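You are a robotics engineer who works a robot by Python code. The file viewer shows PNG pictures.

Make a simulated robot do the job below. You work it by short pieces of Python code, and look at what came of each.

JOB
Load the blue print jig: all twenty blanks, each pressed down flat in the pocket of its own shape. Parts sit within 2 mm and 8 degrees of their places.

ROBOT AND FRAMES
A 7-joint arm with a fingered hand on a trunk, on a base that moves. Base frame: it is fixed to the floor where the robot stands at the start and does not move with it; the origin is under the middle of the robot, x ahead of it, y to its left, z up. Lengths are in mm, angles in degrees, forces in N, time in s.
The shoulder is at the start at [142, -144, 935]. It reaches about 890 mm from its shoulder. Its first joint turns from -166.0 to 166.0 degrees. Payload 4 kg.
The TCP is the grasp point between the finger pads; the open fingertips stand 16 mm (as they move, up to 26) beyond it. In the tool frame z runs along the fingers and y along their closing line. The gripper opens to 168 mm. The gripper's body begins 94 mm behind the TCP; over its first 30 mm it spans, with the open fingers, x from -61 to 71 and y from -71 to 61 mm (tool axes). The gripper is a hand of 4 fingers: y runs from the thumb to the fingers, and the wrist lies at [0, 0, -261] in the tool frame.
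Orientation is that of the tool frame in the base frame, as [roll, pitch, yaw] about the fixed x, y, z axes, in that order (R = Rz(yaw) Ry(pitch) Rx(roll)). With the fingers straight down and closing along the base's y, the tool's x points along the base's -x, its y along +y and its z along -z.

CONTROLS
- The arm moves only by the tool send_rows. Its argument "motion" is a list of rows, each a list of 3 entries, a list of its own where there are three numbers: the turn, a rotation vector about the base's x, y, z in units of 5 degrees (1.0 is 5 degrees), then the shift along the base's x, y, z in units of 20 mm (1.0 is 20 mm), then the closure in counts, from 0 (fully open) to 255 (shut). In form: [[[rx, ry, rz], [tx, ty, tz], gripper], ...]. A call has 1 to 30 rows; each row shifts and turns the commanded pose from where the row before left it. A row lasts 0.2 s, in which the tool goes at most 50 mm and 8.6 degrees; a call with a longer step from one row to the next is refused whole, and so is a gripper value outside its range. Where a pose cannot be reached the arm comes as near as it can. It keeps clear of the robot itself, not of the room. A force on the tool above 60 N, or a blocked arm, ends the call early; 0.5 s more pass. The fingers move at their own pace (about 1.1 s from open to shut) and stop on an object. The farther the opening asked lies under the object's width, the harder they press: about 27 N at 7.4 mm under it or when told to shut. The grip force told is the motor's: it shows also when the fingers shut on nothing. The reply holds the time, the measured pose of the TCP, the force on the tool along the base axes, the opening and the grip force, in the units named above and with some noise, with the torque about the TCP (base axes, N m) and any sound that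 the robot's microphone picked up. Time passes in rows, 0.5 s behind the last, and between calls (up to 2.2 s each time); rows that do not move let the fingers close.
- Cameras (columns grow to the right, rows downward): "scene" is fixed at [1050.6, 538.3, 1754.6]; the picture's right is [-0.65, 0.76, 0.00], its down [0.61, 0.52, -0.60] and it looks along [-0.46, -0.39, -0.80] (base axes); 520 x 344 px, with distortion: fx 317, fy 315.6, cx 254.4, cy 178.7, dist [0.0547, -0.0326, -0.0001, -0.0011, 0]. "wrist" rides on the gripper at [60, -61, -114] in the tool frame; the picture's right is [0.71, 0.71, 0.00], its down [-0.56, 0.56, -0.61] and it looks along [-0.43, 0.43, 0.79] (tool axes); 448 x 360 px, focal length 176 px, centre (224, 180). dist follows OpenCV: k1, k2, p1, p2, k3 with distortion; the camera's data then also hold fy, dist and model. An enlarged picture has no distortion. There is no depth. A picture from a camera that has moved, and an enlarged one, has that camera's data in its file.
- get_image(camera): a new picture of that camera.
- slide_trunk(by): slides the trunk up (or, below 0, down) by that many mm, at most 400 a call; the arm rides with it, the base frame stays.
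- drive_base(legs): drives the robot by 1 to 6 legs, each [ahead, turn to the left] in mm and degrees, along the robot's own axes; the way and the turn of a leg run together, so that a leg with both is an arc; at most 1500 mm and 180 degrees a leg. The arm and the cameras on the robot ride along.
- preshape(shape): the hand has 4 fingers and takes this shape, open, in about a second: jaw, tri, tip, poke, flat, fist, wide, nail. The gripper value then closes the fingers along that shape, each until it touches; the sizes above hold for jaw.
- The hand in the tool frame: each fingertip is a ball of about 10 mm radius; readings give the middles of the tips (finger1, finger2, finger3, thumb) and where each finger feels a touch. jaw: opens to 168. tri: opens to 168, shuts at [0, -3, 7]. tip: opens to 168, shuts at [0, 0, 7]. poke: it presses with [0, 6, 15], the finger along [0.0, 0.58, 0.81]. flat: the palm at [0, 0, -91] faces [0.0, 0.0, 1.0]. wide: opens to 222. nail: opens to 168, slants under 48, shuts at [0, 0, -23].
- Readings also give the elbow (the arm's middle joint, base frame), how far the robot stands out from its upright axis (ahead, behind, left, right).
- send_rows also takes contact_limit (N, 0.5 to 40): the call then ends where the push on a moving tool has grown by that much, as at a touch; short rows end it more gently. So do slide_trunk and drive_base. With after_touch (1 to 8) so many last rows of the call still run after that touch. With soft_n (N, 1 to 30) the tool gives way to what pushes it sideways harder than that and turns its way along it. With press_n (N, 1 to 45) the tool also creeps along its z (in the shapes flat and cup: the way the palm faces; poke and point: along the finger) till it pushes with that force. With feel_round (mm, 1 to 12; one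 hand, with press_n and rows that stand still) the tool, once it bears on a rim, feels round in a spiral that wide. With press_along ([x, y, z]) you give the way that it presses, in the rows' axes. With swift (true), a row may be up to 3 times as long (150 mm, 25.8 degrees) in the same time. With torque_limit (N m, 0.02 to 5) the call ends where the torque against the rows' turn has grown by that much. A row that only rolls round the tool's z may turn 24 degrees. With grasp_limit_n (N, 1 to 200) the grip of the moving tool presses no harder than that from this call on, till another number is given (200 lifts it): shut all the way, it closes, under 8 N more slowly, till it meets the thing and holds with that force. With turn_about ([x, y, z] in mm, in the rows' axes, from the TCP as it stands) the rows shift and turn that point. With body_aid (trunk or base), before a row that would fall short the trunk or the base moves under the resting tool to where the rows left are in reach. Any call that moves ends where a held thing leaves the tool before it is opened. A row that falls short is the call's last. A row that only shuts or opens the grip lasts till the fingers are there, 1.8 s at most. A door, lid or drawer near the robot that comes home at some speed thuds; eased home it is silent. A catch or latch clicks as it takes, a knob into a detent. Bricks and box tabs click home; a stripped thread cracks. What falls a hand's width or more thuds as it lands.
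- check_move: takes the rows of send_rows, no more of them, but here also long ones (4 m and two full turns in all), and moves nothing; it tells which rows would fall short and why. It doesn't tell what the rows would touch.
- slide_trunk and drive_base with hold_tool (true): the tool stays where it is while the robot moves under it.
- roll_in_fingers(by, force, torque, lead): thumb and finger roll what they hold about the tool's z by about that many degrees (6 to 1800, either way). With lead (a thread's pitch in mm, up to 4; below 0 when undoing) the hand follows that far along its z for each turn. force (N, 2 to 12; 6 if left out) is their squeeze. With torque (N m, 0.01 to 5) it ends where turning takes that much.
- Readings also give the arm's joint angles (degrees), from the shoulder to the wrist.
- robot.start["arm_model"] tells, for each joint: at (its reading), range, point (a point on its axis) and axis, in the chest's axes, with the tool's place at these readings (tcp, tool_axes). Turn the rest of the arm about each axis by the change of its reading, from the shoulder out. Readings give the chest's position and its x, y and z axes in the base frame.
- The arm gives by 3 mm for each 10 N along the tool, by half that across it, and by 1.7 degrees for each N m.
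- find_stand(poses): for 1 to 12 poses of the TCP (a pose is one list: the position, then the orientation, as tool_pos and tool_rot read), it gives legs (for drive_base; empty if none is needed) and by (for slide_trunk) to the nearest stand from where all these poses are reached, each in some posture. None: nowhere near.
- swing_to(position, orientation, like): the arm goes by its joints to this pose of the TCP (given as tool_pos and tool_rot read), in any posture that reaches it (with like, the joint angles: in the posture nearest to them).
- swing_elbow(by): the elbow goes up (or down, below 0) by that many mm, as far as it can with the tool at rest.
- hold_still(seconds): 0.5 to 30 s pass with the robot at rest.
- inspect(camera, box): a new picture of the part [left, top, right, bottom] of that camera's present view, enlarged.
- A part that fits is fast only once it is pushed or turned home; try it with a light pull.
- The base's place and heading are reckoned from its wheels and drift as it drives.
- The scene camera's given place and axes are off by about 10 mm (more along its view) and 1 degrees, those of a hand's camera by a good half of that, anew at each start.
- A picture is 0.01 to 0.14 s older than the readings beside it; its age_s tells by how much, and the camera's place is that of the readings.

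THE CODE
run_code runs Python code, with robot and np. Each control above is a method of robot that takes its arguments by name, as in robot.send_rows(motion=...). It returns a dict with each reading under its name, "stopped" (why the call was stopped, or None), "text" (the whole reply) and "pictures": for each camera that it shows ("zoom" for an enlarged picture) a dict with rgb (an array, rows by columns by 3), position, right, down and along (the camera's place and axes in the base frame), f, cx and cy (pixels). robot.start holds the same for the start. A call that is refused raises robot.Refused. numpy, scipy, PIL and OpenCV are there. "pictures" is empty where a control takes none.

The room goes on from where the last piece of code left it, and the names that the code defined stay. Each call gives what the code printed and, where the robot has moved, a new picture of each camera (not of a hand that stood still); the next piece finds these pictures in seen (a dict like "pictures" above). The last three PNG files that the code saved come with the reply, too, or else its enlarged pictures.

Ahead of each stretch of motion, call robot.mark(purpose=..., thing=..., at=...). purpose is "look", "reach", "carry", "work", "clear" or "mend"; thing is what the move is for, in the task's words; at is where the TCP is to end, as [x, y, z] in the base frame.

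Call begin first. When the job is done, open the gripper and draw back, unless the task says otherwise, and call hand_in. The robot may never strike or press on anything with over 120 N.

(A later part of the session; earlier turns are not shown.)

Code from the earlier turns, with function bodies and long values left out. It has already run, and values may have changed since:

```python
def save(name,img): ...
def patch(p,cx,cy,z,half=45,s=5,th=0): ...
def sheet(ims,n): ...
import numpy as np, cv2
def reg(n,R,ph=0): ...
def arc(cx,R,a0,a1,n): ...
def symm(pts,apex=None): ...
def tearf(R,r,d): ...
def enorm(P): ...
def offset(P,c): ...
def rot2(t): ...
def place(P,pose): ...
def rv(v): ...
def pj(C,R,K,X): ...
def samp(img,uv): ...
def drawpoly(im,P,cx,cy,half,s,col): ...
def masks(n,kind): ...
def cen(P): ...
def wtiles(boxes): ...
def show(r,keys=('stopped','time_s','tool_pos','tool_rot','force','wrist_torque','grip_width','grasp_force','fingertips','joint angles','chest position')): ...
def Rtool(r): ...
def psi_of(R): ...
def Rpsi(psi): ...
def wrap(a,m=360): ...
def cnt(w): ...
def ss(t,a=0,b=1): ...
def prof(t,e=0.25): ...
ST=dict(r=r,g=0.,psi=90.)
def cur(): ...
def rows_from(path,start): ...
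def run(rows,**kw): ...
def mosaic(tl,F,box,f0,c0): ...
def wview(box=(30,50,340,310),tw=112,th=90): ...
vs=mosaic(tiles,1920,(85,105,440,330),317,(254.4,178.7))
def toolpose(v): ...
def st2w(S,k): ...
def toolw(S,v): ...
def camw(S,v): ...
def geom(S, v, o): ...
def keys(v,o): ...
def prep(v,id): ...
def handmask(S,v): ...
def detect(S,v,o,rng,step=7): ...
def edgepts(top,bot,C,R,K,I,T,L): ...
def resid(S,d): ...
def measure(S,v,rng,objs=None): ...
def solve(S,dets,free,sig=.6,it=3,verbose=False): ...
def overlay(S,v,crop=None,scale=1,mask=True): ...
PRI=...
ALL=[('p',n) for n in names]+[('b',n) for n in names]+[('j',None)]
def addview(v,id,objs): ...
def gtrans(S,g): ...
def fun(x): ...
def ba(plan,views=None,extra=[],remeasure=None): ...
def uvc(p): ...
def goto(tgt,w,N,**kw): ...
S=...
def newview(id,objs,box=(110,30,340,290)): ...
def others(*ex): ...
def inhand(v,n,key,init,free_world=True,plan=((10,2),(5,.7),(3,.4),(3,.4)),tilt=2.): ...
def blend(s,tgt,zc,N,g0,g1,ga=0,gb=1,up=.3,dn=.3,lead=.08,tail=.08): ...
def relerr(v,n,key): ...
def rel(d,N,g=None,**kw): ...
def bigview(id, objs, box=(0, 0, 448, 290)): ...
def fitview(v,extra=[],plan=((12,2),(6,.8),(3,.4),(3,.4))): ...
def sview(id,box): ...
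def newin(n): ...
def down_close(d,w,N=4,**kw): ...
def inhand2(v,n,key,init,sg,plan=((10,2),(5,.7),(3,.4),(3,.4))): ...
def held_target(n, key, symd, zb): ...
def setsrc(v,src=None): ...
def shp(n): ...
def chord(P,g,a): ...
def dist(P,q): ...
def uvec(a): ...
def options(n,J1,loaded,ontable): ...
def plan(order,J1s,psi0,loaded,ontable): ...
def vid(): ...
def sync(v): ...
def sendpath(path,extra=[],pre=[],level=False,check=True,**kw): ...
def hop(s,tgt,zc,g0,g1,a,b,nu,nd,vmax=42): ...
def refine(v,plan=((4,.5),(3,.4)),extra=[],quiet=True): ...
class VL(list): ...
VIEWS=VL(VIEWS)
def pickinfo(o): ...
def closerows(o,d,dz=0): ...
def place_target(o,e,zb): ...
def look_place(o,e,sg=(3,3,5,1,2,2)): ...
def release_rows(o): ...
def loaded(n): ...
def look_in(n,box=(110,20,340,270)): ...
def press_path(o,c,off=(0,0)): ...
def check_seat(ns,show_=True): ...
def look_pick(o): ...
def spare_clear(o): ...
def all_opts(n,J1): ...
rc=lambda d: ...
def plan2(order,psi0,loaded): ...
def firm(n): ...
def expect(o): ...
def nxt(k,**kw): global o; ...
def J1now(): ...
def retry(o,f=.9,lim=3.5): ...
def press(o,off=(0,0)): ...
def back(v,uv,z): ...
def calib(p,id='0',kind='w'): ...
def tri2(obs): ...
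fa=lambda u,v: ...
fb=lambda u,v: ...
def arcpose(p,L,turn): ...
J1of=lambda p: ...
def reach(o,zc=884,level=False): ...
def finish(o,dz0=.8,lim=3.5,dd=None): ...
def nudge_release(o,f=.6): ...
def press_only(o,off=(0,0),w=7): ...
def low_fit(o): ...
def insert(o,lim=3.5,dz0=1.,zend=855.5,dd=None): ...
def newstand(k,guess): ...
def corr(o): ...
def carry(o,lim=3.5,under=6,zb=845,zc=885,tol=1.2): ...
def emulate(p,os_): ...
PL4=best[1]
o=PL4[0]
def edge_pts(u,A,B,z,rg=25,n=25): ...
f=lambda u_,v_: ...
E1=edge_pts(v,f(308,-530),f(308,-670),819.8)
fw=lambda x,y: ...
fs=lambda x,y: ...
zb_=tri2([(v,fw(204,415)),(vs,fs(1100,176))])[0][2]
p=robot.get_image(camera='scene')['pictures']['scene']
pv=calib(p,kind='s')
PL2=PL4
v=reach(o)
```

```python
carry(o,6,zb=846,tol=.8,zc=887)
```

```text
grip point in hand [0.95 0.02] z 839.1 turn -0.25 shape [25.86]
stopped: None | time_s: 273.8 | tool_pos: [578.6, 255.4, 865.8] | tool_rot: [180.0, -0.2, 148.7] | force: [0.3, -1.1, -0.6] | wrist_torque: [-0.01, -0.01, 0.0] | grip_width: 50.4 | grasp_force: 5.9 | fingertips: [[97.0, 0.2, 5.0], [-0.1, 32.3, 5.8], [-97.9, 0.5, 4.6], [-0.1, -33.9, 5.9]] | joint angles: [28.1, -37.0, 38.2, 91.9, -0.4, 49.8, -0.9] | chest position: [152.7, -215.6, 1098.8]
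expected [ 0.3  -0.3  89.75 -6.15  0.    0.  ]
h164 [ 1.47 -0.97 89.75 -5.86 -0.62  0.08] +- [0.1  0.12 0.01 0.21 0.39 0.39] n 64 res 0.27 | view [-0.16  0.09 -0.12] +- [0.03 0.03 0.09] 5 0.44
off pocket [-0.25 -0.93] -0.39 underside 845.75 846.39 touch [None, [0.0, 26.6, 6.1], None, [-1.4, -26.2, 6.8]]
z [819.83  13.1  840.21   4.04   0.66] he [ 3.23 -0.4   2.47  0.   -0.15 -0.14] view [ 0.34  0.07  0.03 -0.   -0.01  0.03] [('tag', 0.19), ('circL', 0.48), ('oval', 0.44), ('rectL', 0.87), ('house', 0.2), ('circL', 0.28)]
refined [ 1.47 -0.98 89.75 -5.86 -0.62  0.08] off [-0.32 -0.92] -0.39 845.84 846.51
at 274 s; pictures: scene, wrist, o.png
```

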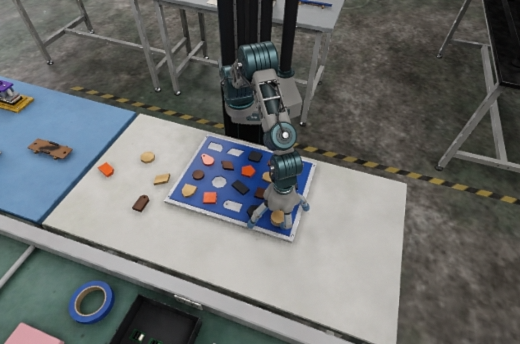

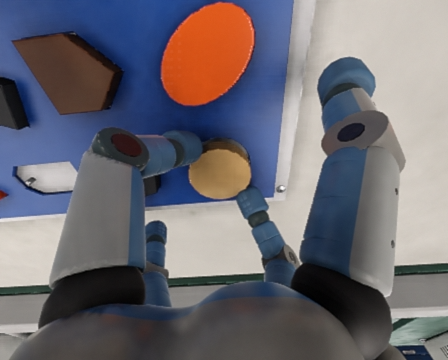

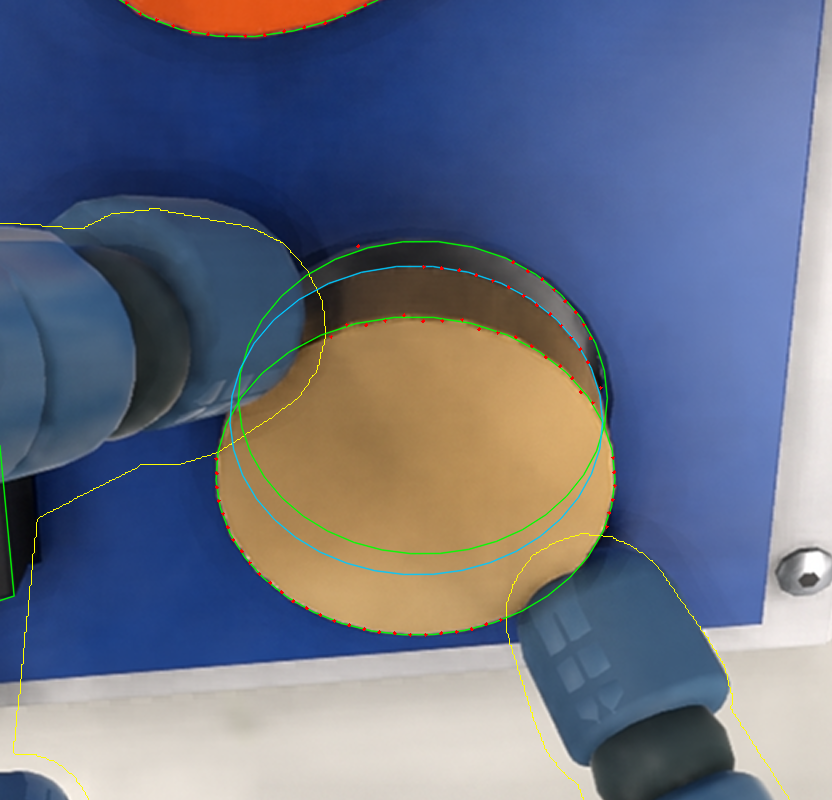

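```python
if finish(o,dd=corr(o)): nxt(1)
```

```text
correction [0.19 0.54] 0
stopped: None | time_s: 275.7 | tool_pos: [578.5, 254.9, 859.1] | tool_rot: [180.0, -0.2, 148.7] | force: [0.1, 0.4, 2.7] | wrist_torque: [0.04, -0.04, 0.0] | grip_width: 50.5 | grasp_force: 6.4 | fingertips: [[97.0, 0.2, 5.0], [-0.1, 32.3, 5.8], [-97.9, 0.5, 4.6], [-0.1, -33.9, 5.9]] | joint angles: [28.0, -36.9, 39.1, 92.0, -0.4, 48.8, -0.9] | chest position: [152.7, -215.7, 1098.8]
[None, [-0.6, 26.7, 7.4], None, [-0.6, -26.4, 5.7]]
h165 [ 1.37 -0.87 89.75 -5.65 -0.62 -1.87] +- [0.14 0.14 0.01 0.19 0.4  0.41] n 48 res 0.26 | view [0.44 0.34 0.09] +- [0.04 0.03 0.1 ] 4 0.22
TCP z 857.98 off pocket [-0.18 -0.56] -0.38 underside 838.49 839.96
moved [-0.22  0.41]
stopped: None | time_s: 280.1 | tool_pos: [580.4, 252.8, 865.4] | tool_rot: [180.0, -0.2, 148.7] | force: [0.0, -0.3, 1.3] | wrist_torque: [-0.01, 0.02, 0.0] | grip_width: 9.3 | grasp_force: 9.5 | fingertips: [[113.9, -0.1, -5.6], [0.2, 5.4, 3.1], [-114.6, 0.2, -5.1], [0.3, -8.5, 3.5]] | joint angles: [28.0, -36.6, 38.2, 92.1, -0.4, 49.6, -1.1] | chest position: [152.7, -215.7, 1098.8]
None
pressed False
at 280 s; pictures: scene, wrist, o.png
```

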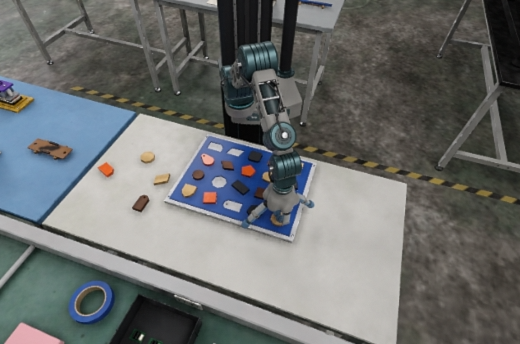

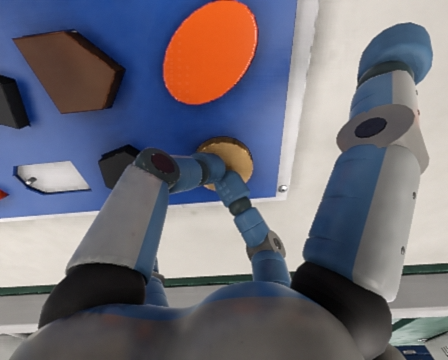

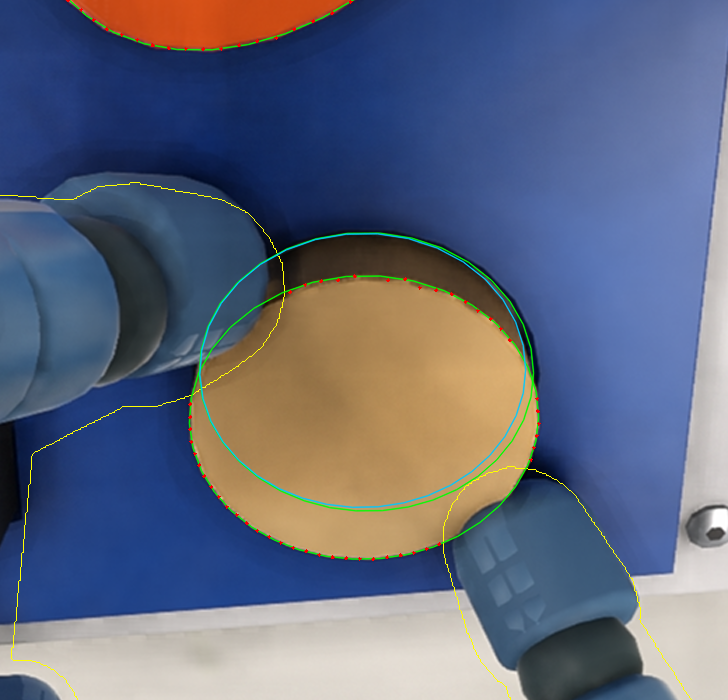

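```python
v=newview(vid(),ALL,(0,20,448,280)); fitview(v,['in_circL']); print('seat',S['in_circL']-PRI['in_circL'][0],toolw(S,v)[0],ST['cmd']); save('o.png',overlay(S,v,(620,400,1140,850),1.8))
```

```text
view 166 [ 0.96  1.13 -0.28  0.01 -0.07 -0.06] +- [0.04 0.03 0.09] objs 6 res 0.29
seat [-0.47  0.16 -0.   -0.03 -0.07 -0.23] [581.07 266.24 864.66] [580.65 266.95 864.6   59.86]
at 280 s; pictures: o.png
```

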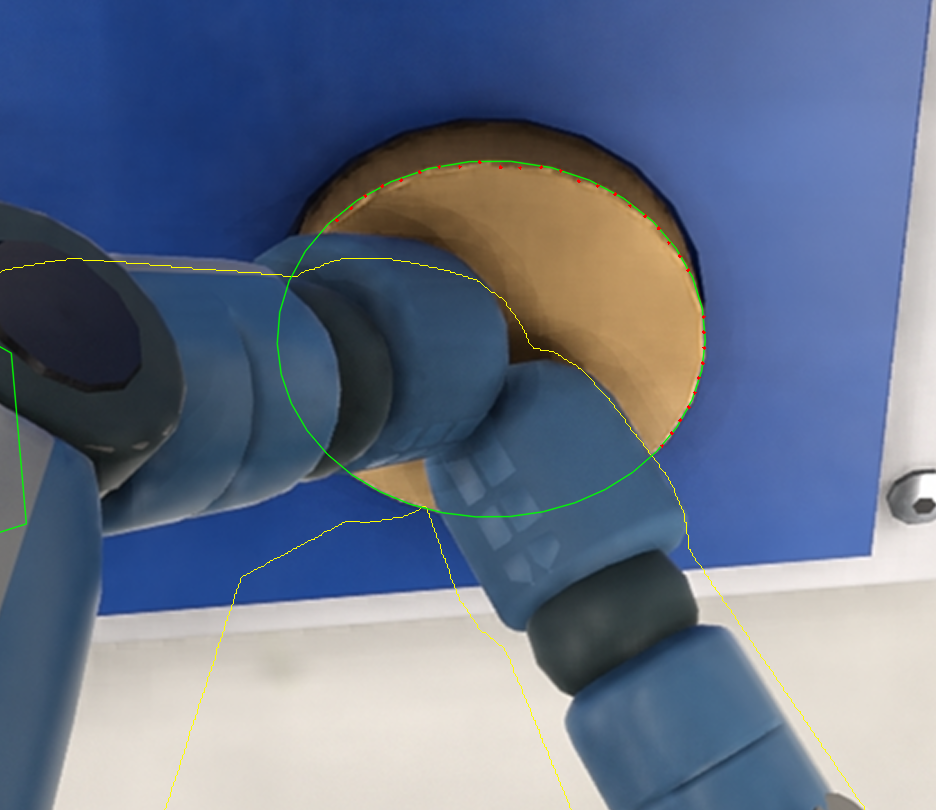

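```python
ST['cmd'][:2]=toolw(S,v)[0][:2]; ST['cmd'][2]=864.3
nxt(1)
```

```text
stopped: None | time_s: 285.7 | tool_pos: [806.0, -385.0, 839.9] | tool_rot: [179.9, -0.1, 87.3] | force: [-0.2, 0.3, 1.4] | wrist_torque: [0.0, -0.01, 0.02] | grip_width: 49.2 | grasp_force: 0.1 | fingertips: [[124.4, 0.3, -12.7], [0.2, 34.3, 6.8], [-124.4, -0.6, -12.9], [0.4, -33.8, 7.3]] | joint angles: [73.5, -7.6, 51.9, 72.6, -0.1, 55.4, -14.5] | chest position: [152.8, -214.8, 1099.5]
view 167 [-0.56  0.71  0.53  0.   -0.   -0.01] +- [0.08 0.08 0.14] objs 1 res 0.34
z [819.83  13.1  840.21   4.04   0.66] he [ 3.23 -0.41  2.46  0.   -0.15 -0.14] view [-0.39  0.5   0.37  0.   -0.   -0.  ] [('chamf', 0.34)]
grip point in hand [-0.27  0.64] z 839.61 turn 0.3 shape [57.75 36.87 13.91 13.85]
touch None
circL seat [ 0.15  0.35 -0.    0.44 -0.26  0.61] +- [1.02 0.63 0.01 1.81 1.68 1.44]
spare (31.1, 'csq')
at 286 s; pictures: scene, wrist, o.png, seat.png
```

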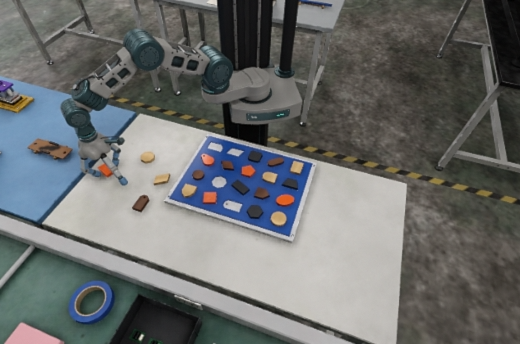

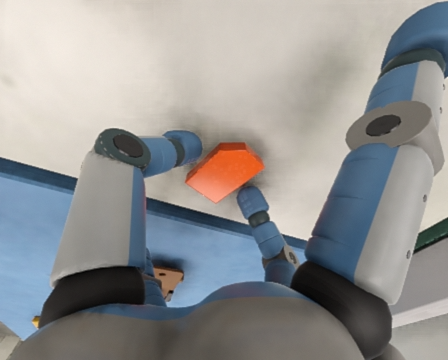

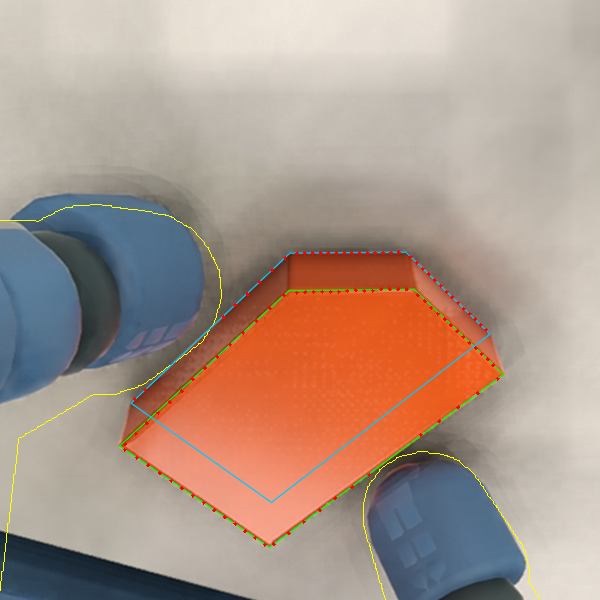

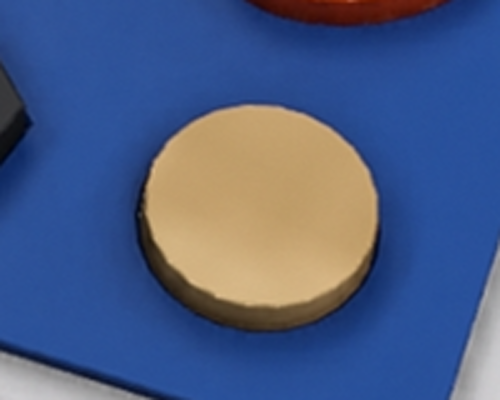

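```python
carry(o,6,zb=845.5)
```

```text
grip point in hand [-0.27  0.64] z 839.61 turn 0.3 shape [57.75 36.87 13.91 13.85]
stopped: None | time_s: 291.0 | tool_pos: [465.2, -145.3, 863.7] | tool_rot: [179.7, 0.0, 109.2] | force: [0.6, -0.7, -0.9] | wrist_torque: [0.01, 0.02, 0.01] | grip_width: 39.8 | grasp_force: 5.8 | fingertips: [[97.0, -0.2, 5.4], [0.0, 24.0, 5.2], [-98.4, 0.2, 5.0], [1.1, -26.5, 5.3]] | joint angles: [96.9, -91.0, 3.3, 147.8, 0.1, 28.5, 23.5] | chest position: [152.2, -214.5, 1098.3]
expected [  -1.27   -0.11 -179.7    -6.68    0.      0.  ]
h169 [  -1.83   -1.21 -180.3    -6.85   -2.87   -1.09] +- [0.1  0.16 0.3  0.22 0.45 0.4 ] n 85 res 0.35 | view [0.19 1.08 0.69] +- [0.07 0.04 0.14] 7 0.37
off pocket [-0.86  0.59] -0.47 underside 843.07 845.73 touch [None, [0.1, 16.6, 7.7], None, [-0.5, -19.4, 5.7]]
z [819.84  13.1  840.23   4.04   0.66] he [ 3.24 -0.39  2.44  0.   -0.15 -0.14] view [ 0.08  0.72  0.5  -0.03  0.02 -0.04] [('para', 0.06), ('octa', 0.51), ('para', 0.39), ('octa', 0.28), ('tear', 0.87), ('square', 0.76), ('pent', 1.78), ('chamf', 0.31)]
refined [  -1.81   -1.23 -180.22   -6.85   -2.72   -0.99] off [-0.9   0.57] -0.39 843.28 845.74
at 291 s; pictures: scene, wrist, o.png
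```

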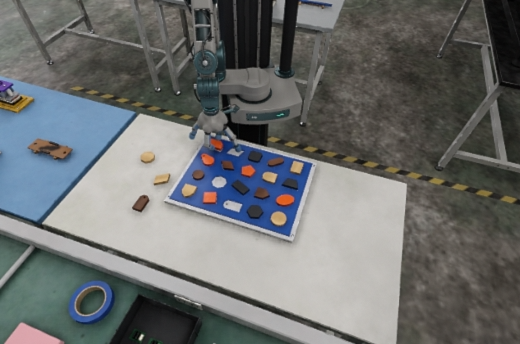

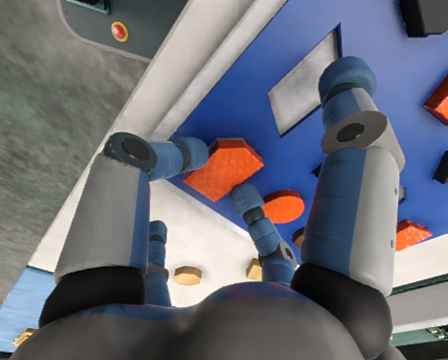

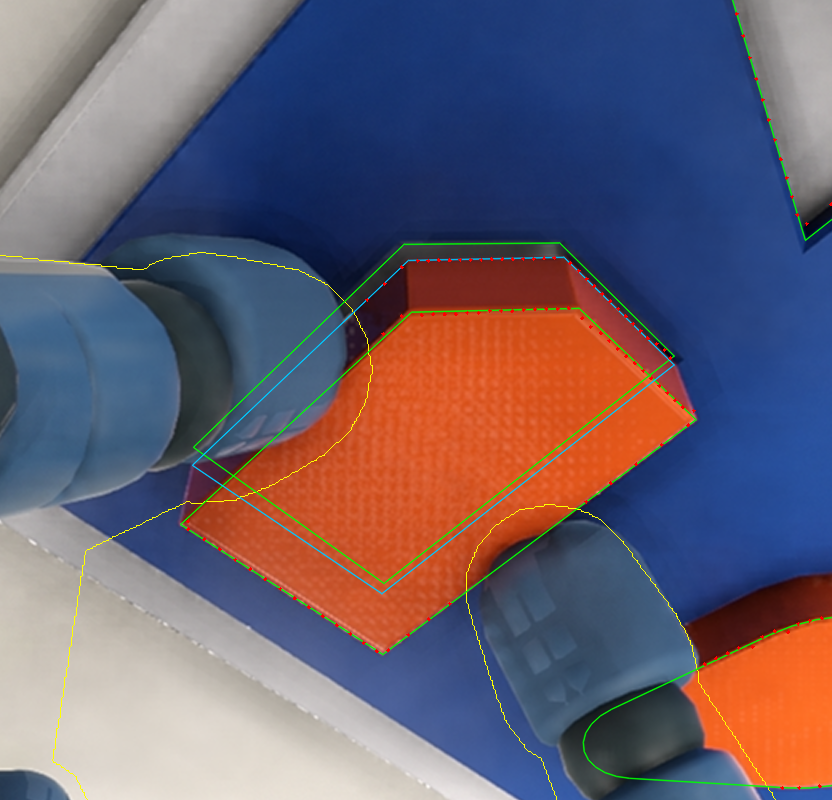

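```python
ok=finish(o,dz0=.5,dd=corr(o))
```

```text
correction [ 0.56 -0.36] 0.39
stopped: stopped in row 7: the force on the tool changed by as much as was asked; the commanded pose now lies on the row's line, as far along as the tool got | time_s: 293.1 | tool_pos: [465.6, -144.1, 858.2] | tool_rot: [179.6, -0.1, 109.7] | force: [0.8, 1.2, -0.2] | wrist_torque: [0.02, -0.01, -0.02] | grip_width: 40.2 | grasp_force: 5.8 | fingertips: [[97.0, -0.2, 5.4], [-0.5, 23.9, 5.1], [-98.4, 0.2, 5.0], [1.1, -26.5, 5.3]] | joint angles: [107.9, -100.8, 9.8, 140.7, 0.0, 29.2, 22.0] | chest position: [151.0, -215.7, 1097.7]
[None, [0.1, 17.3, 7.1], None, [-0.1, -19.8, 6.1]]
h170 [  -1.72   -1.32 -180.41   -6.83   -2.18    0.41] +- [0.17 0.23 0.36 0.26 0.51 0.44] n 53 res 0.29 | view [0.19 0.33 0.13] +- [0.08 0.04 0.15] 6 0.23
TCP z 858.2 off pocket [-0.65 -0.17] -0.16 underside 837.36 839.04
moved [ 0.33 -0.97]
stopped: None | time_s: 296.5 | tool_pos: [465.3, -143.8, 867.6] | tool_rot: [179.6, -0.1, 109.6] | force: [-1.0, -1.1, 8.5] | wrist_torque: [-0.07, 0.06, -0.03] | grip_width: 7.9 | grasp_force: 0.1 | fingertips: [[124.4, 0.1, -13.3], [-0.4, 11.6, 6.6], [-123.4, 0.4, -13.2], [0.0, -12.6, 5.7]] | joint angles: [113.8, -106.2, 10.3, 136.6, 0.1, 32.8, 21.3] | chest position: [151.2, -215.8, 1095.3]
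[None, [0.7, 12.6, 17.1], None, [0.1, -13.0, 16.8]]
pressed True
at 297 s; pictures: scene, wrist, o.png
```

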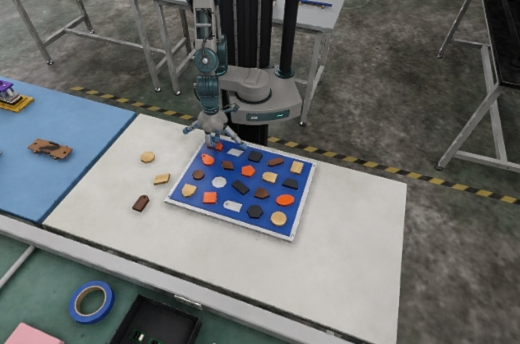

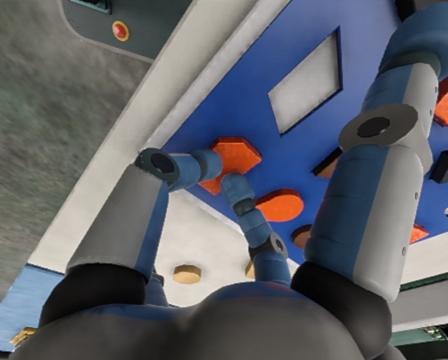

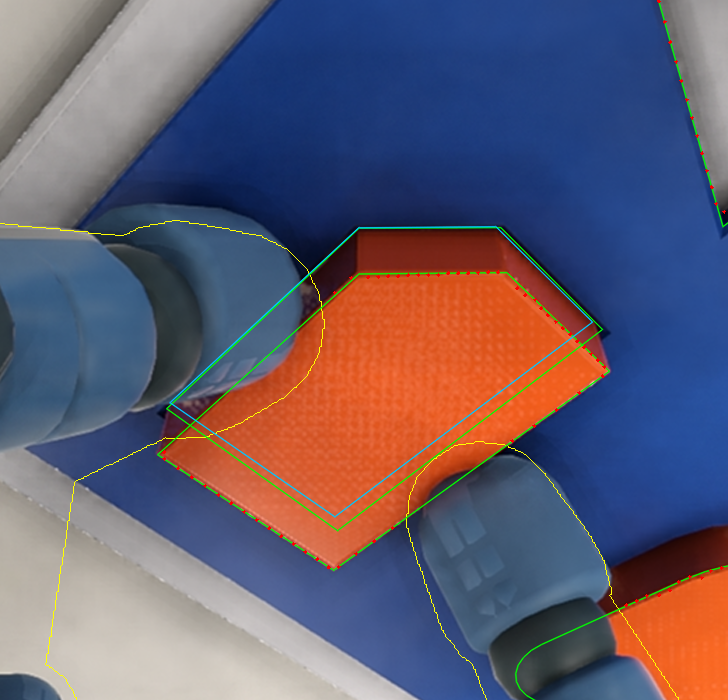

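```python
print([p['name'] if isinstance(p,dict) and 'name' in p else p for p in PL2][:6] if isinstance(PL2[0],dict) else type(PL2[0]))
nxt(2)
```

```text
, 0.7 , 0.25, 0.25, 0.25])}, {'v': {...}, 'o': ('i', 'tear'), 'I': array([10, 11, 12, 13, 14, 15, 27, 28, 28, 29, 29, 30, 30, 31, 31, 32, 32, 33, 33, 33, 33, 33, 33]), 'T': array([0.96, 0.5 , 0.5 , 0.5 , 0.5 , 0.5 , 0.5 , 0.25, 0.75, 0.25, 0.75, 0.25, 0.75, 0.25, 0.75, 0.25, 0.75, 0.04, 0.11, 0.18, 0.25, 0.32, 0.39]), 'L': array([0, 0, 0, 0, 0, 0, 0, 0, 0, 0, 0, 0, 0, 0, 0, 0, 0, 0, 0, 0, 0, 0, 0]), 'Ty': array([4, 4, 4, 4, 4, 4, 5, 5, 5, 5, 5, 5, 5, 5, 5, 5, 5, 5, 5, 5, 5, 5, 5]), 'uv': array([[1114.87,  829.95],
       [1125.7 ,  830.19],
       [1139.09,  829.42],
       [1152.66,  827.35],
       [1166.09,  823.99],
       [1178.86,  818.85],
       [1190.52,  725.02],
       [1180.32,  723.48],
       [1173.15,  722.46],
       [1165.77,  721.68],
       [1158.13,  722.09],
       [1150.46,  722.75],
       [1142.58,  723.19],
       [1134.86,  724.85],
       [1127.25,  727.02],
       [1120.86,  732.1 ],
       [1112.29,  731.44],
       [1104.17,  734.96],
       [1097.86,  741.2 ],
       [1090.38,  744.68],
       [1081.62,  745.17],
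       [1074.23,  748.54],
       [1066.9 ,  751.87]]), 'sg': array([-1., -1., -1., -1., -1., -1., -1., -1., -1., -1., -1., -1., -1., -1., -1., -1., -1., -1., -1., -1., -1., -1., -1.]), 'w': array([1.  , 1.  , 1.  , 1.  , 1.  , 1.  , 0.25, 0.25, 0.25, 0.25, 0.25, 0.25, 0.25, 0.25, 0.25, 0.25, 0.25, 0.25, 0.25, 0.25, 0.25, 0.25, 0.25])}, {'v': {...}, 'o': ('i', 'square'), 'I': array([1, 1, 1, 1, 1, 1, 1, 1, 1, 1, 1, 1, 1, 2, 2, 2, 2, 2, 2, 2, 2, 2, 2, 2, 2, 2, 3, 3, 3, 3, 3]), 'T': array([0.1 , 0.17, 0.25, 0.32, 0.39, 0.46, 0.54, 0.61, 0.68, 0.75, 0.83, 0.9 , 0.97, 0.03, 0.11, 0.19, 0.27, 0.34, 0.42, 0.5 , 0.58, 0.66, 0.73, 0.81, 0.89, 0.97, 0.03, 0.1 , 0.17, 0.25, 0.32]), 'L': array([0, 0, 0, 0, 0, 0, 0, 0, 0, 0, 0, 0, 0, 0, 0, 0, 0, 0, 0, 0, 0, 0, 0, 0, 0, 0, 0, 0, 0, 0, 0]), 'Ty': array([4, 4, 4, 4, 4, 4, 4, 4, 4, 4, 4, 4, 4, 5, 5, 5, 5, 5, 5, 5, 5, 5, 5, 5, 5, 5, 5, 5, 5, 5, 5]), 'uv': array([[1620.1 ,  939.64],
       [1629.49,  935.08],
       [1639.07,  930.56],
       [1648.65,  925.68],
       [1658.63,  921.23],
       [1668.56,  916.3 ],
       [1678.79,  911.61],
       [1689.19,  906.85],
       [1699.34,  901.15],
       [1710.09,  896.28],
       [1721.1 ,  891.52],
       [1731.9 ,  885.88],
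       [1743.12,  880.64],
       [1744.97,  876.7 ],
       [1738.14,  874.72],
       [1731.6 ,  871.89],
       [1724.85,  869.4 ],
       [1718.06,  866.85],
       [1711.36,  863.9 ],
       [1704.35,  861.56],
       [1696.7 ,  860.63],
       [1690.25,  856.56],
       [1683.67,  852.64],
       [1675.79,  851.75],
       [1669.46,  846.87],
       [1662.32,  843.78],
       [1654.62,  844.14],
       [1643.67,  850.26],
       [1632.85,  856.17],
       [1622.25,  862.06],
       [1611.82,  867.86]]), 'sg': array([ 1.,  1.,  1.,  1.,  1.,  1., -1., -1., -1., -1., -1., -1., -1., -1., -1., -1., -1., -1., -1., -1., -1., -1., -1., -1., -1., -1., -1., -1., -1., -1., -1.]), 'w': array([1.  , 1.  , 1.  , 1.  , 1.  , 1.  , 1.  , 1.  , 1.  , 1.  , 1.  , 1.  , 1.  , 0.25, 0.25, 0.25, 0.25, 0.25, 0.25, 0.25, 0.25, 0.25, 0.25, 0.25, 0.25, 0.25, 0.25, 0.25, 0.25, 0.25, 0.25])}, {'v': {...}, 'o': ('h', 'chamf', 'h170'), 'I': array([0, 0, 0, 0, 0, 0, 0, 0, 0, 1, 1, 1, 1, 1, 1, 1, 1, 1, 1, 1, 1, 1, 2, 2, 2, 2, 2, 2, 2, 2, 2, 2, 2, 2, 2, 2, 3, 3, 3, 4, 4, 4, 4, 4, 4, 4, 4, 4, 4, 4, 4, 4, 4]), 'T': array([0.02, 0.09, 0.17, 0.24, 0.68, 0.76, 0.83, 0.91, 0.98, 0.05, 0.12, 0.19, 0.26, 0.33, 0.4 , 0.47, 0.53, 0.6 , 0.67, 0.74, 0.81, 0.88, 0.06, 0.13, 0.2 , 0.26, 0.33, 0.4 , 0.47, 0.53, 0.6 , 0.67,
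       0.74, 0.8 , 0.87, 0.94, 0.03, 0.1 , 0.97, 0.03, 0.1 , 0.18, 0.25, 0.32, 0.39, 0.46, 0.54, 0.61, 0.68, 0.75, 0.82, 0.9 , 0.97]), 'L': array([0, 0, 0, 0, 0, 0, 0, 0, 0, 0, 0, 0, 0, 0, 0, 0, 0, 0, 0, 0, 0, 0, 0, 0, 0, 0, 0, 0, 0, 0, 0, 0, 0, 0, 0, 0, 0, 0, 0, 0, 0, 0, 0, 0, 0, 0, 0, 0, 0, 0, 0, 0, 0]), 'Ty': array([4, 4, 4, 4, 4, 4, 4, 4, 4, 5, 5, 5, 5, 5, 5, 5, 5, 5, 5, 5, 5, 5, 5, 5, 5, 5, 5, 5, 5, 5, 5, 5, 5, 5, 5, 5, 5, 5, 5, 4, 4, 4, 4, 4, 4, 4, 4, 4, 4, 4, 4, 4, 4]), 'uv': array([[ 861.37,  724.38],
       [ 873.82,  715.16],
       [ 886.76,  706.  ],
       [ 899.88,  696.49],
       [ 985.38,  634.43],
       [1001.21,  623.64],
       [1017.13,  612.16],
       [1033.26,  600.11],
       [1050.15,  588.21],
       [1051.23,  581.3 ],
       [1046.54,  576.72],
       [1041.7 ,  572.2 ],
       [1036.81,  567.63],
       [1031.72,  563.16],
       [1026.81,  558.4 ],
       [1021.41,  554.04],
       [1016.45,  549.12],
       [1010.85,  544.74],
       [1005.97,  539.52],
       [1001.67,  533.57],
       [ 994.74,  530.24],
       [ 989.07,  525.48],
       [ 975.2 ,  514.  ],
       [ 968.1 ,  514.11],
       [ 960.99,  514.28],
       [ 953.88,  514.52],
       [ 946.76,  514.67],
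       [ 939.64,  514.63],
       [ 932.53,  515.76],
       [ 925.4 ,  515.71],
       [ 918.27,  515.74],
       [ 911.14,  516.22],
       [ 904.01,  516.91],
       [ 896.87,  516.9 ],
       [ 889.73,  517.08],
       [ 882.59,  517.48],
       [ 870.31,  517.78],
       [ 858.64,  528.45],
       [ 736.72,  642.46],
       [ 736.82,  647.13],
       [ 746.65,  653.8 ],
       [ 756.39,  660.25],
       [ 766.01,  666.53],
       [ 775.46,  672.74],
       [ 784.72,  678.91],
       [ 793.86,  684.94],
       [ 802.87,  690.87],
       [ 811.74,  696.7 ],
       [ 820.51,  702.37],
       [ 829.13,  707.99],
       [ 837.57,  713.61],
       [ 846.06,  718.85],
       [ 854.12,  724.5 ]]), 'sg': array([-1., -1., -1., -1., -1., -1., -1., -1., -1., -1., -1., -1., -1., -1., -1., -1., -1., -1., -1., -1., -1., -1., -1., -1., -1., -1., -1., -1., -1., -1., -1., -1., -1., -1., -1., -1., -1., -1.,
       -1., -1., -1., -1., -1., -1., -1., -1., -1., -1., -1., -1., -1., -1., -1.]), 'w': array([1.  , 1.  , 1.  , 1.  , 1.  , 1.  , 1.  , 1.  , 1.  , 0.25, 0.25, 0.25, 0.25, 0.25, 0.25, 0.25, 0.25, 0.25, 0.25, 0.25, 0.25, 0.25, 0.25, 0.25, 0.25, 0.25, 0.25, 0.25, 0.25, 0.25, 0.25, 0.25,
       0.25, 0.25, 0.25, 0.25, 0.25, 0.25, 0.25, 1.  , 1.  , 1.  , 1.  , 1.  , 1.  , 1.  , 1.  , 1.  , 1.  , 1.  , 1.  , 1.  , 1.  ])}]}, 'pi': array([ 473.48, -132.19,  110.39]), 'zi': array([837.36, 837.94, 838.71, 839.04, 838.6 ])}, {'n': 'octa', 'a': 0, 'g': array([0., 0.]), 'w': 49.746203660964966, 'sy': 315.0, 'p1': np.float64(6.317610093000047), 'p2': np.float64(-36.88060698736113), 'gp': array([ 682.59, -300.5 ]), 'gq': array([594.36,   2.93]), 'c1': 85.4247693158821, 'c2': 31.986850771269083, 'bad3': set(), 'bad4': {'tear', 'tag'}}, {'n': 'para', 'a': np.float64(-19.406423676057216), 'g': array([0.,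 0.]), 'w': 46.97818899154663, 'sy': 180.0, 'p1': np.float64(-54.48924177770518), 'p2': np.float64(-88.83003921533705), 'gp': array([ 717.72, -173.96]), 'gq': array([444.58, -53.41]), 'c1': 8.842557840580554, 'c2': 30.403157817630067, 'bad3': set(), 'bad4': {'rhomb'}}, {'n': 'tag', 'a': 90, 'g': array([0., 0.]), 'w': 33.858810901641846, 'sy': 0.0, 'p1': np.float64(-69.61770097282255), 'p2': np.float64(20.613499511033133), 'gp': array([ 834.32, -144.27]), 'gq': array([639.  , 111.53]), 'c1': 44.33419838282788, 'c2': 58.836955517701796, 'bad3': set(), 'bad4': {'hexa', 'square'}}]
stopped: None | time_s: 299.4 | tool_pos: [668.1, -314.6, 838.9] | tool_rot: [180.0, -0.1, 94.9] | force: [-0.1, 0.6, -0.3] | wrist_torque: [0.03, 0.0, 0.03] | grip_width: 59.2 | grasp_force: 0.0 | fingertips: [[124.4, 0.1, -13.3], [0.7, 40.7, 6.8], [-123.4, 0.4, -13.2], [0.1, -40.2, 7.9]] | joint angles: [112.2, -64.0, 36.2, 101.4, -0.2, 42.4, -4.3] | chest position: [151.6, -215.7, 1095.6]
view 171 [ 1.01 -0.04 -0.29 -0.01 -0.01 -0.01] +- [0.07 0.06 0.12] objs 1 res 0.26
z [819.86  13.1  840.24   4.05   0.65] he [ 3.25 -0.39  2.44  0.   -0.15 -0.14] view [ 0.82 -0.02 -0.23 -0.01 -0.01 -0.  ] [('octa', 0.26)]
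grip point in hand [0.86 0.09] z 838.8 turn 0.33 shape [26.93]
touch None
chamf seat [ 0.41  0.1   0.36  0.1  -0.58 -0.2 ] +- [1.11 1.28 0.9  1.65 1.22 1.29]
spare (3.0, 'tear')
at 299 s; pictures: scene, wrist, o.png, seat.png
```

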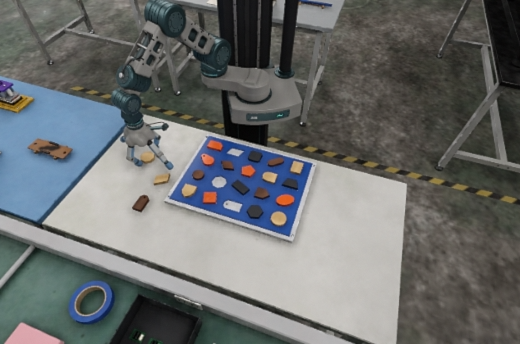

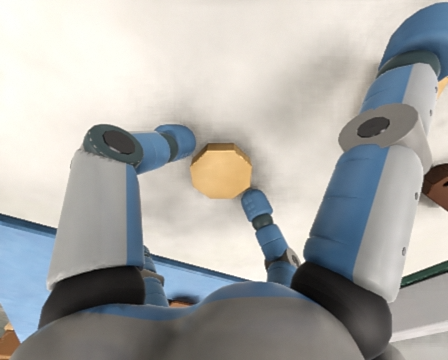

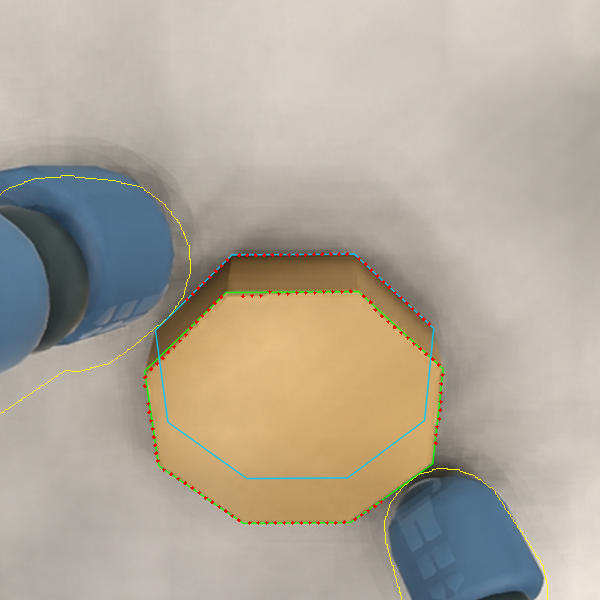

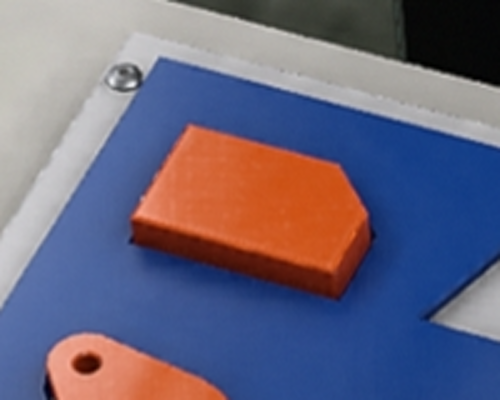

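```python
carry(o,3.2)
```

```text
grip point in hand [0.86 0.09] z 838.8 turn 0.33 shape [26.93]
stopped: None | time_s: 303.6 | tool_pos: [587.6, -11.9, 863.7] | tool_rot: [-179.8, -0.2, 51.8] | force: [-0.3, -0.4, -0.6] | wrist_torque: [0.0, 0.01, 0.01] | grip_width: 46.7 | grasp_force: 3.2 | fingertips: [[111.4, -0.4, -2.7], [0.9, 31.7, 7.5], [-111.7, -0.4, -3.2], [-0.7, -32.6, 6.2]] | joint angles: [88.8, -84.7, 28.3, 108.5, -0.2, 43.2, 82.9] | chest position: [152.4, -214.7, 1096.1]
expected [ 0.86 -0.27 90.33 -5.84  0.    0.  ]
h173 [ 0.75 -1.15 90.23 -5.84 -0.88 -0.17] +- [0.07 0.1  0.31 0.18 0.32 0.36] n 97 res 0.21 | view [0.27 0.27 1.32] +- [0.03 0.03 0.03] 11 0.34
off pocket [-0.62 -0.36] 0.1 underside 845.37 846.26 touch [None, [0.9, 23.8, 7.2], None, [-0.2, -25.3, 7.1]]
z [819.88  13.08 840.25   4.04   0.64] he [ 3.27 -0.39  2.43  0.01 -0.15 -0.15] view [ 0.17  0.11  1.08 -0.06 -0.01 -0.08] [('para', 0.21), ('octa', 0.2), ('tag', 0.1), ('para', 0.26), ('shield', 0.22), ('tear', 0.22), ('csq', 2.9), ('square', 0.44), ('pent', 0.14), ('circS', 0.18), ('rectL', 0.09), ('octa', 0.21)]
refined [ 0.72 -1.17 90.23 -5.82 -0.87 -0.17] off [-0.57 -0.42] 0.09 845.33 846.23
at 304 s; pictures: scene, wrist, o.png
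```

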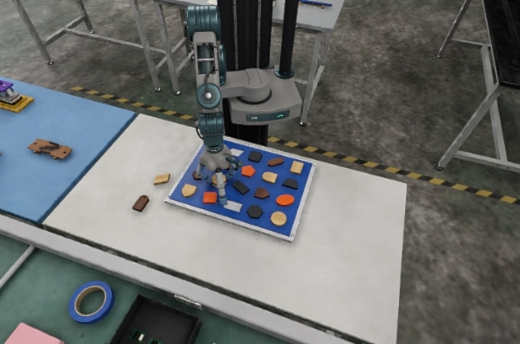

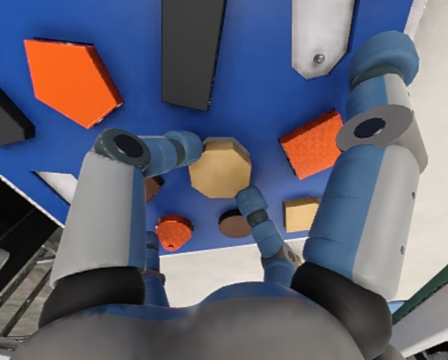

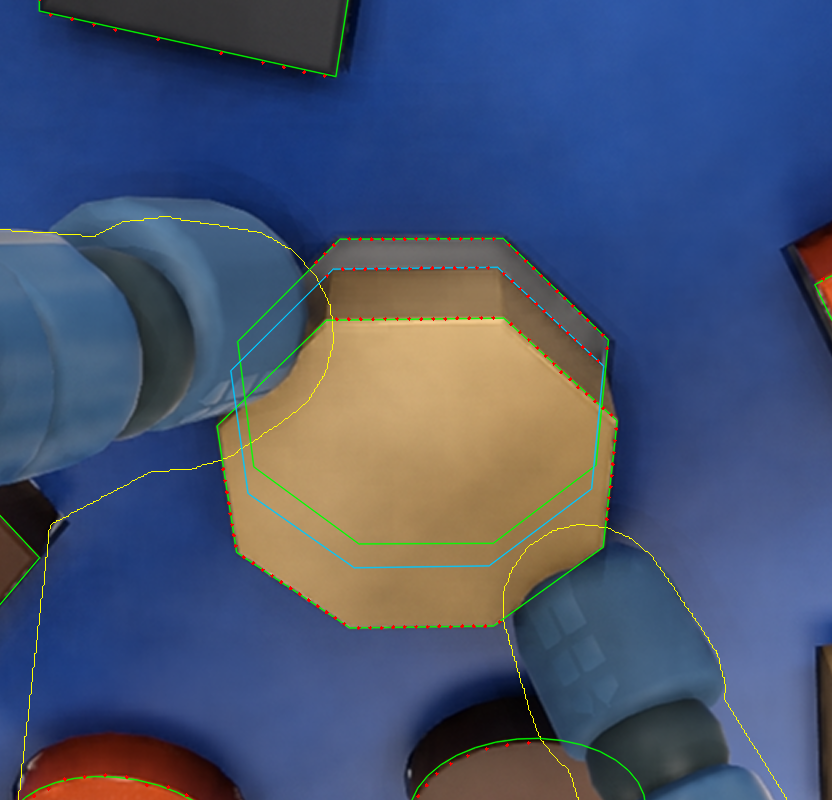

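```python
ok=finish(o,dz0=.5,dd=corr(o))
if ok: nxt(3)
```

```text
correction [0.25 0.18] -0.09
stopped: stopped in row 8: the force on the tool changed by as much as was asked; the commanded pose now lies on the row's line, as far along as the tool got | time_s: 305.8 | tool_pos: [588.2, -10.9, 858.9] | tool_rot: [-179.8, -0.2, 51.9] | force: [0.0, 0.0, 1.7] | wrist_torque: [-0.04, -0.06, -0.02] | grip_width: 46.8 | grasp_force: 3.1 | fingertips: [[111.4, -0.4, -2.7], [0.9, 31.7, 7.5], [-111.7, -0.4, -3.2], [-0.7, -32.6, 6.2]] | joint angles: [88.6, -84.4, 29.1, 108.6, -0.1, 42.2, 82.7] | chest position: [152.3, -214.6, 1096.0]
[None, [0.2, 26.1, 9.4], None, [-0.1, -25.7, 7.3]]
h174 [ 0.54 -1.43 90.25 -5.65 -0.66  0.16] +- [0.11 0.13 0.36 0.17 0.33 0.34] n 69 res 0.1 | view [-0.04 -0.27  0.61] +- [0.03 0.02 0.03] 10 0.24
TCP z 858.55 off pocket [ 0.15 -0.11] 0.18 underside 839.43 840.23
moved [ 0.72 -0.03]
NOT IN, look first
at 306 s; pictures: scene, wrist, o.png
```

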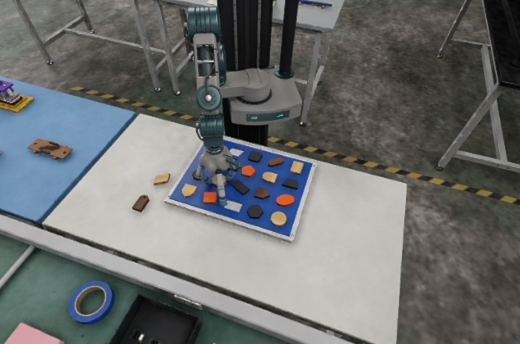

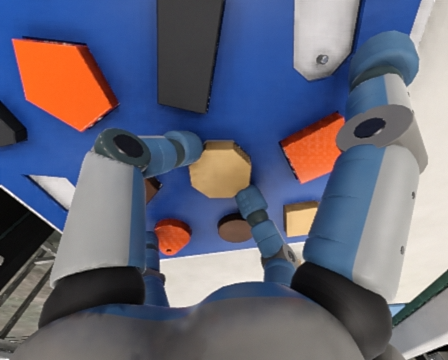

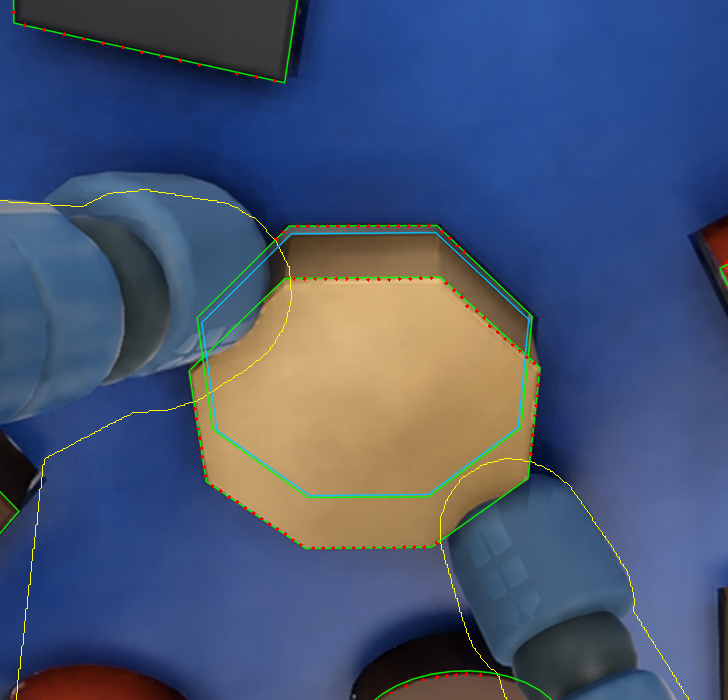

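```python
r=robot.inspect(camera='wrist',box=[180,125,265,205])
from PIL import Image
Image.fromarray(r['pictures']['zoom']['rgb']).save('a.png')
r=robot.inspect(camera='scene',box=[190,160,250,205])
Image.fromarray(r['pictures']['zoom']['rgb']).save('b.png')
```

```text
at 306 s; pictures: a.png, b.png
```

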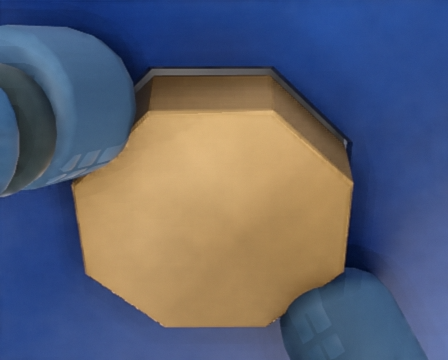

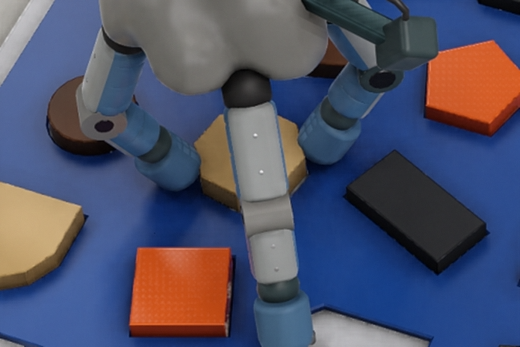

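```python
pi0=o['pi'].copy()
o['pi']=np.r_[S['pk_octa'][:2]-np.array([-.45,.55]),pi0[2]]
e=nudge_release(o,f=1.)
```

```text
stopped: None | time_s: 307.9 | tool_pos: [588.9, -10.3, 871.7] | tool_rot: [-179.8, -0.3, 51.9] | force: [0.3, 0.0, -0.6] | wrist_torque: [0.01, 0.01, 0.01] | grip_width: 56.0 | grasp_force: 0.1 | fingertips: [[123.8, 0.2, -12.4], [-0.2, 36.8, 7.2], [-123.4, -0.3, -12.9], [-0.8, -37.3, 8.0]] | joint angles: [88.3, -84.2, 27.0, 108.6, -0.2, 44.3, 82.8] | chest position: [152.3, -214.6, 1096.0]
view 175 [-0.02 -0.44 -0.    0.01 -0.06 -0.01] +- [0.03 0.03 0.03] objs 11 res 0.22
seat [ 0.06  0.99 -0.09  0.3  -0.25  0.29]
at 308 s; pictures: scene, wrist, o.png
```

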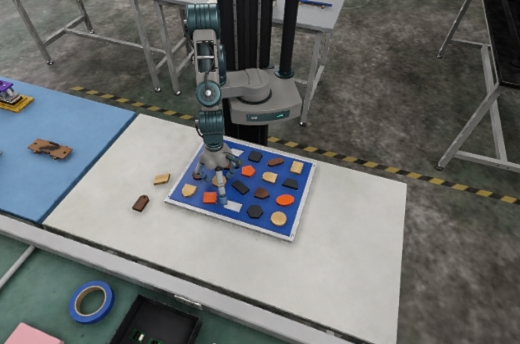

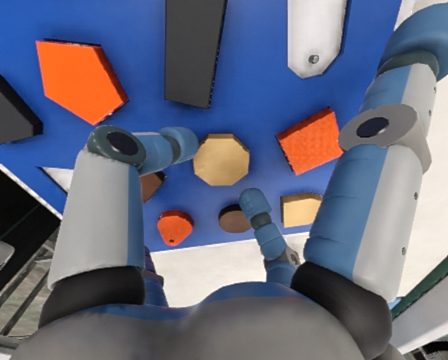

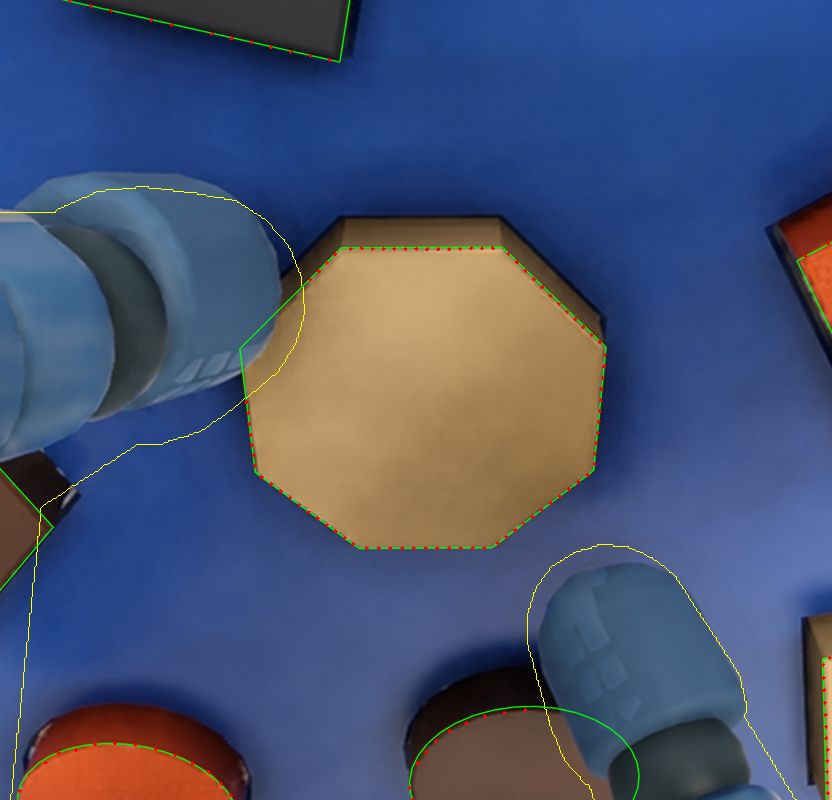

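```python
ok=press_only(o); print('pressed',ok)
if ok: nxt(3)
```

```text
stopped: None | time_s: 310.7 | tool_pos: [587.6, -10.0, 867.4] | tool_rot: [-179.8, -0.3, 51.9] | force: [-0.5, 0.1, 8.2] | wrist_torque: [0.03, 0.05, -0.01] | grip_width: 7.1 | grasp_force: 0.0 | fingertips: [[124.1, -0.3, -12.9], [-0.4, 12.3, 6.1], [-124.5, 0.1, -12.0], [-0.3, -12.6, 6.1]] | joint angles: [88.2, -84.3, 27.6, 109.0, -0.2, 43.2, 83.0] | chest position: [151.9, -214.9, 1096.1]
[None, [-2.1, 12.0, 17.6], None, [-2.0, -12.1, 17.2]]
pressed True
stopped: None | time_s: 313.2 | tool_pos: [707.7, -190.4, 839.7] | tool_rot: [-180.0, 0.1, 34.3] | force: [-0.4, 0.0, -0.7] | wrist_torque: [0.01, 0.0, 0.01] | grip_width: 58.1 | grasp_force: 0.0 | fingertips: [[124.1, -0.3, -12.9], [-0.2, 38.9, 7.5], [-124.5, 0.1, -12.0], [0.5, -38.9, 7.3]] | joint angles: [95.3, -60.8, 37.5, 98.0, 0.0, 44.7, 69.9] | chest position: [153.0, -215.1, 1093.0]
view 176 [-0.31 -0.36 -0.09  0.07 -0.01 -0.01] +- [0.05 0.04 0.06] objs 4 res 0.4
z [819.88  13.08 840.25   4.05   0.64] he [ 3.27 -0.37  2.43  0.01 -0.15 -0.15] view [-0.27 -0.31 -0.09  0.04 -0.01  0.  ] [('para', 0.31), ('tag', 0.09), ('shield', 0.43), ('circS', 1.48)]
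grip point in hand [ 0.1  -0.43] z 839.59 turn 0.31 shape [49.87 33.98 12.  ]
touch None
octa seat [-0.03  0.97  0.67  0.08 -1.02 -0.24] +- [0.98 1.08 1.33 1.75 1.36 1.36]
spare (23.1, 'tear')
at 313 s; pictures: scene, wrist, o.png, seat.png
```

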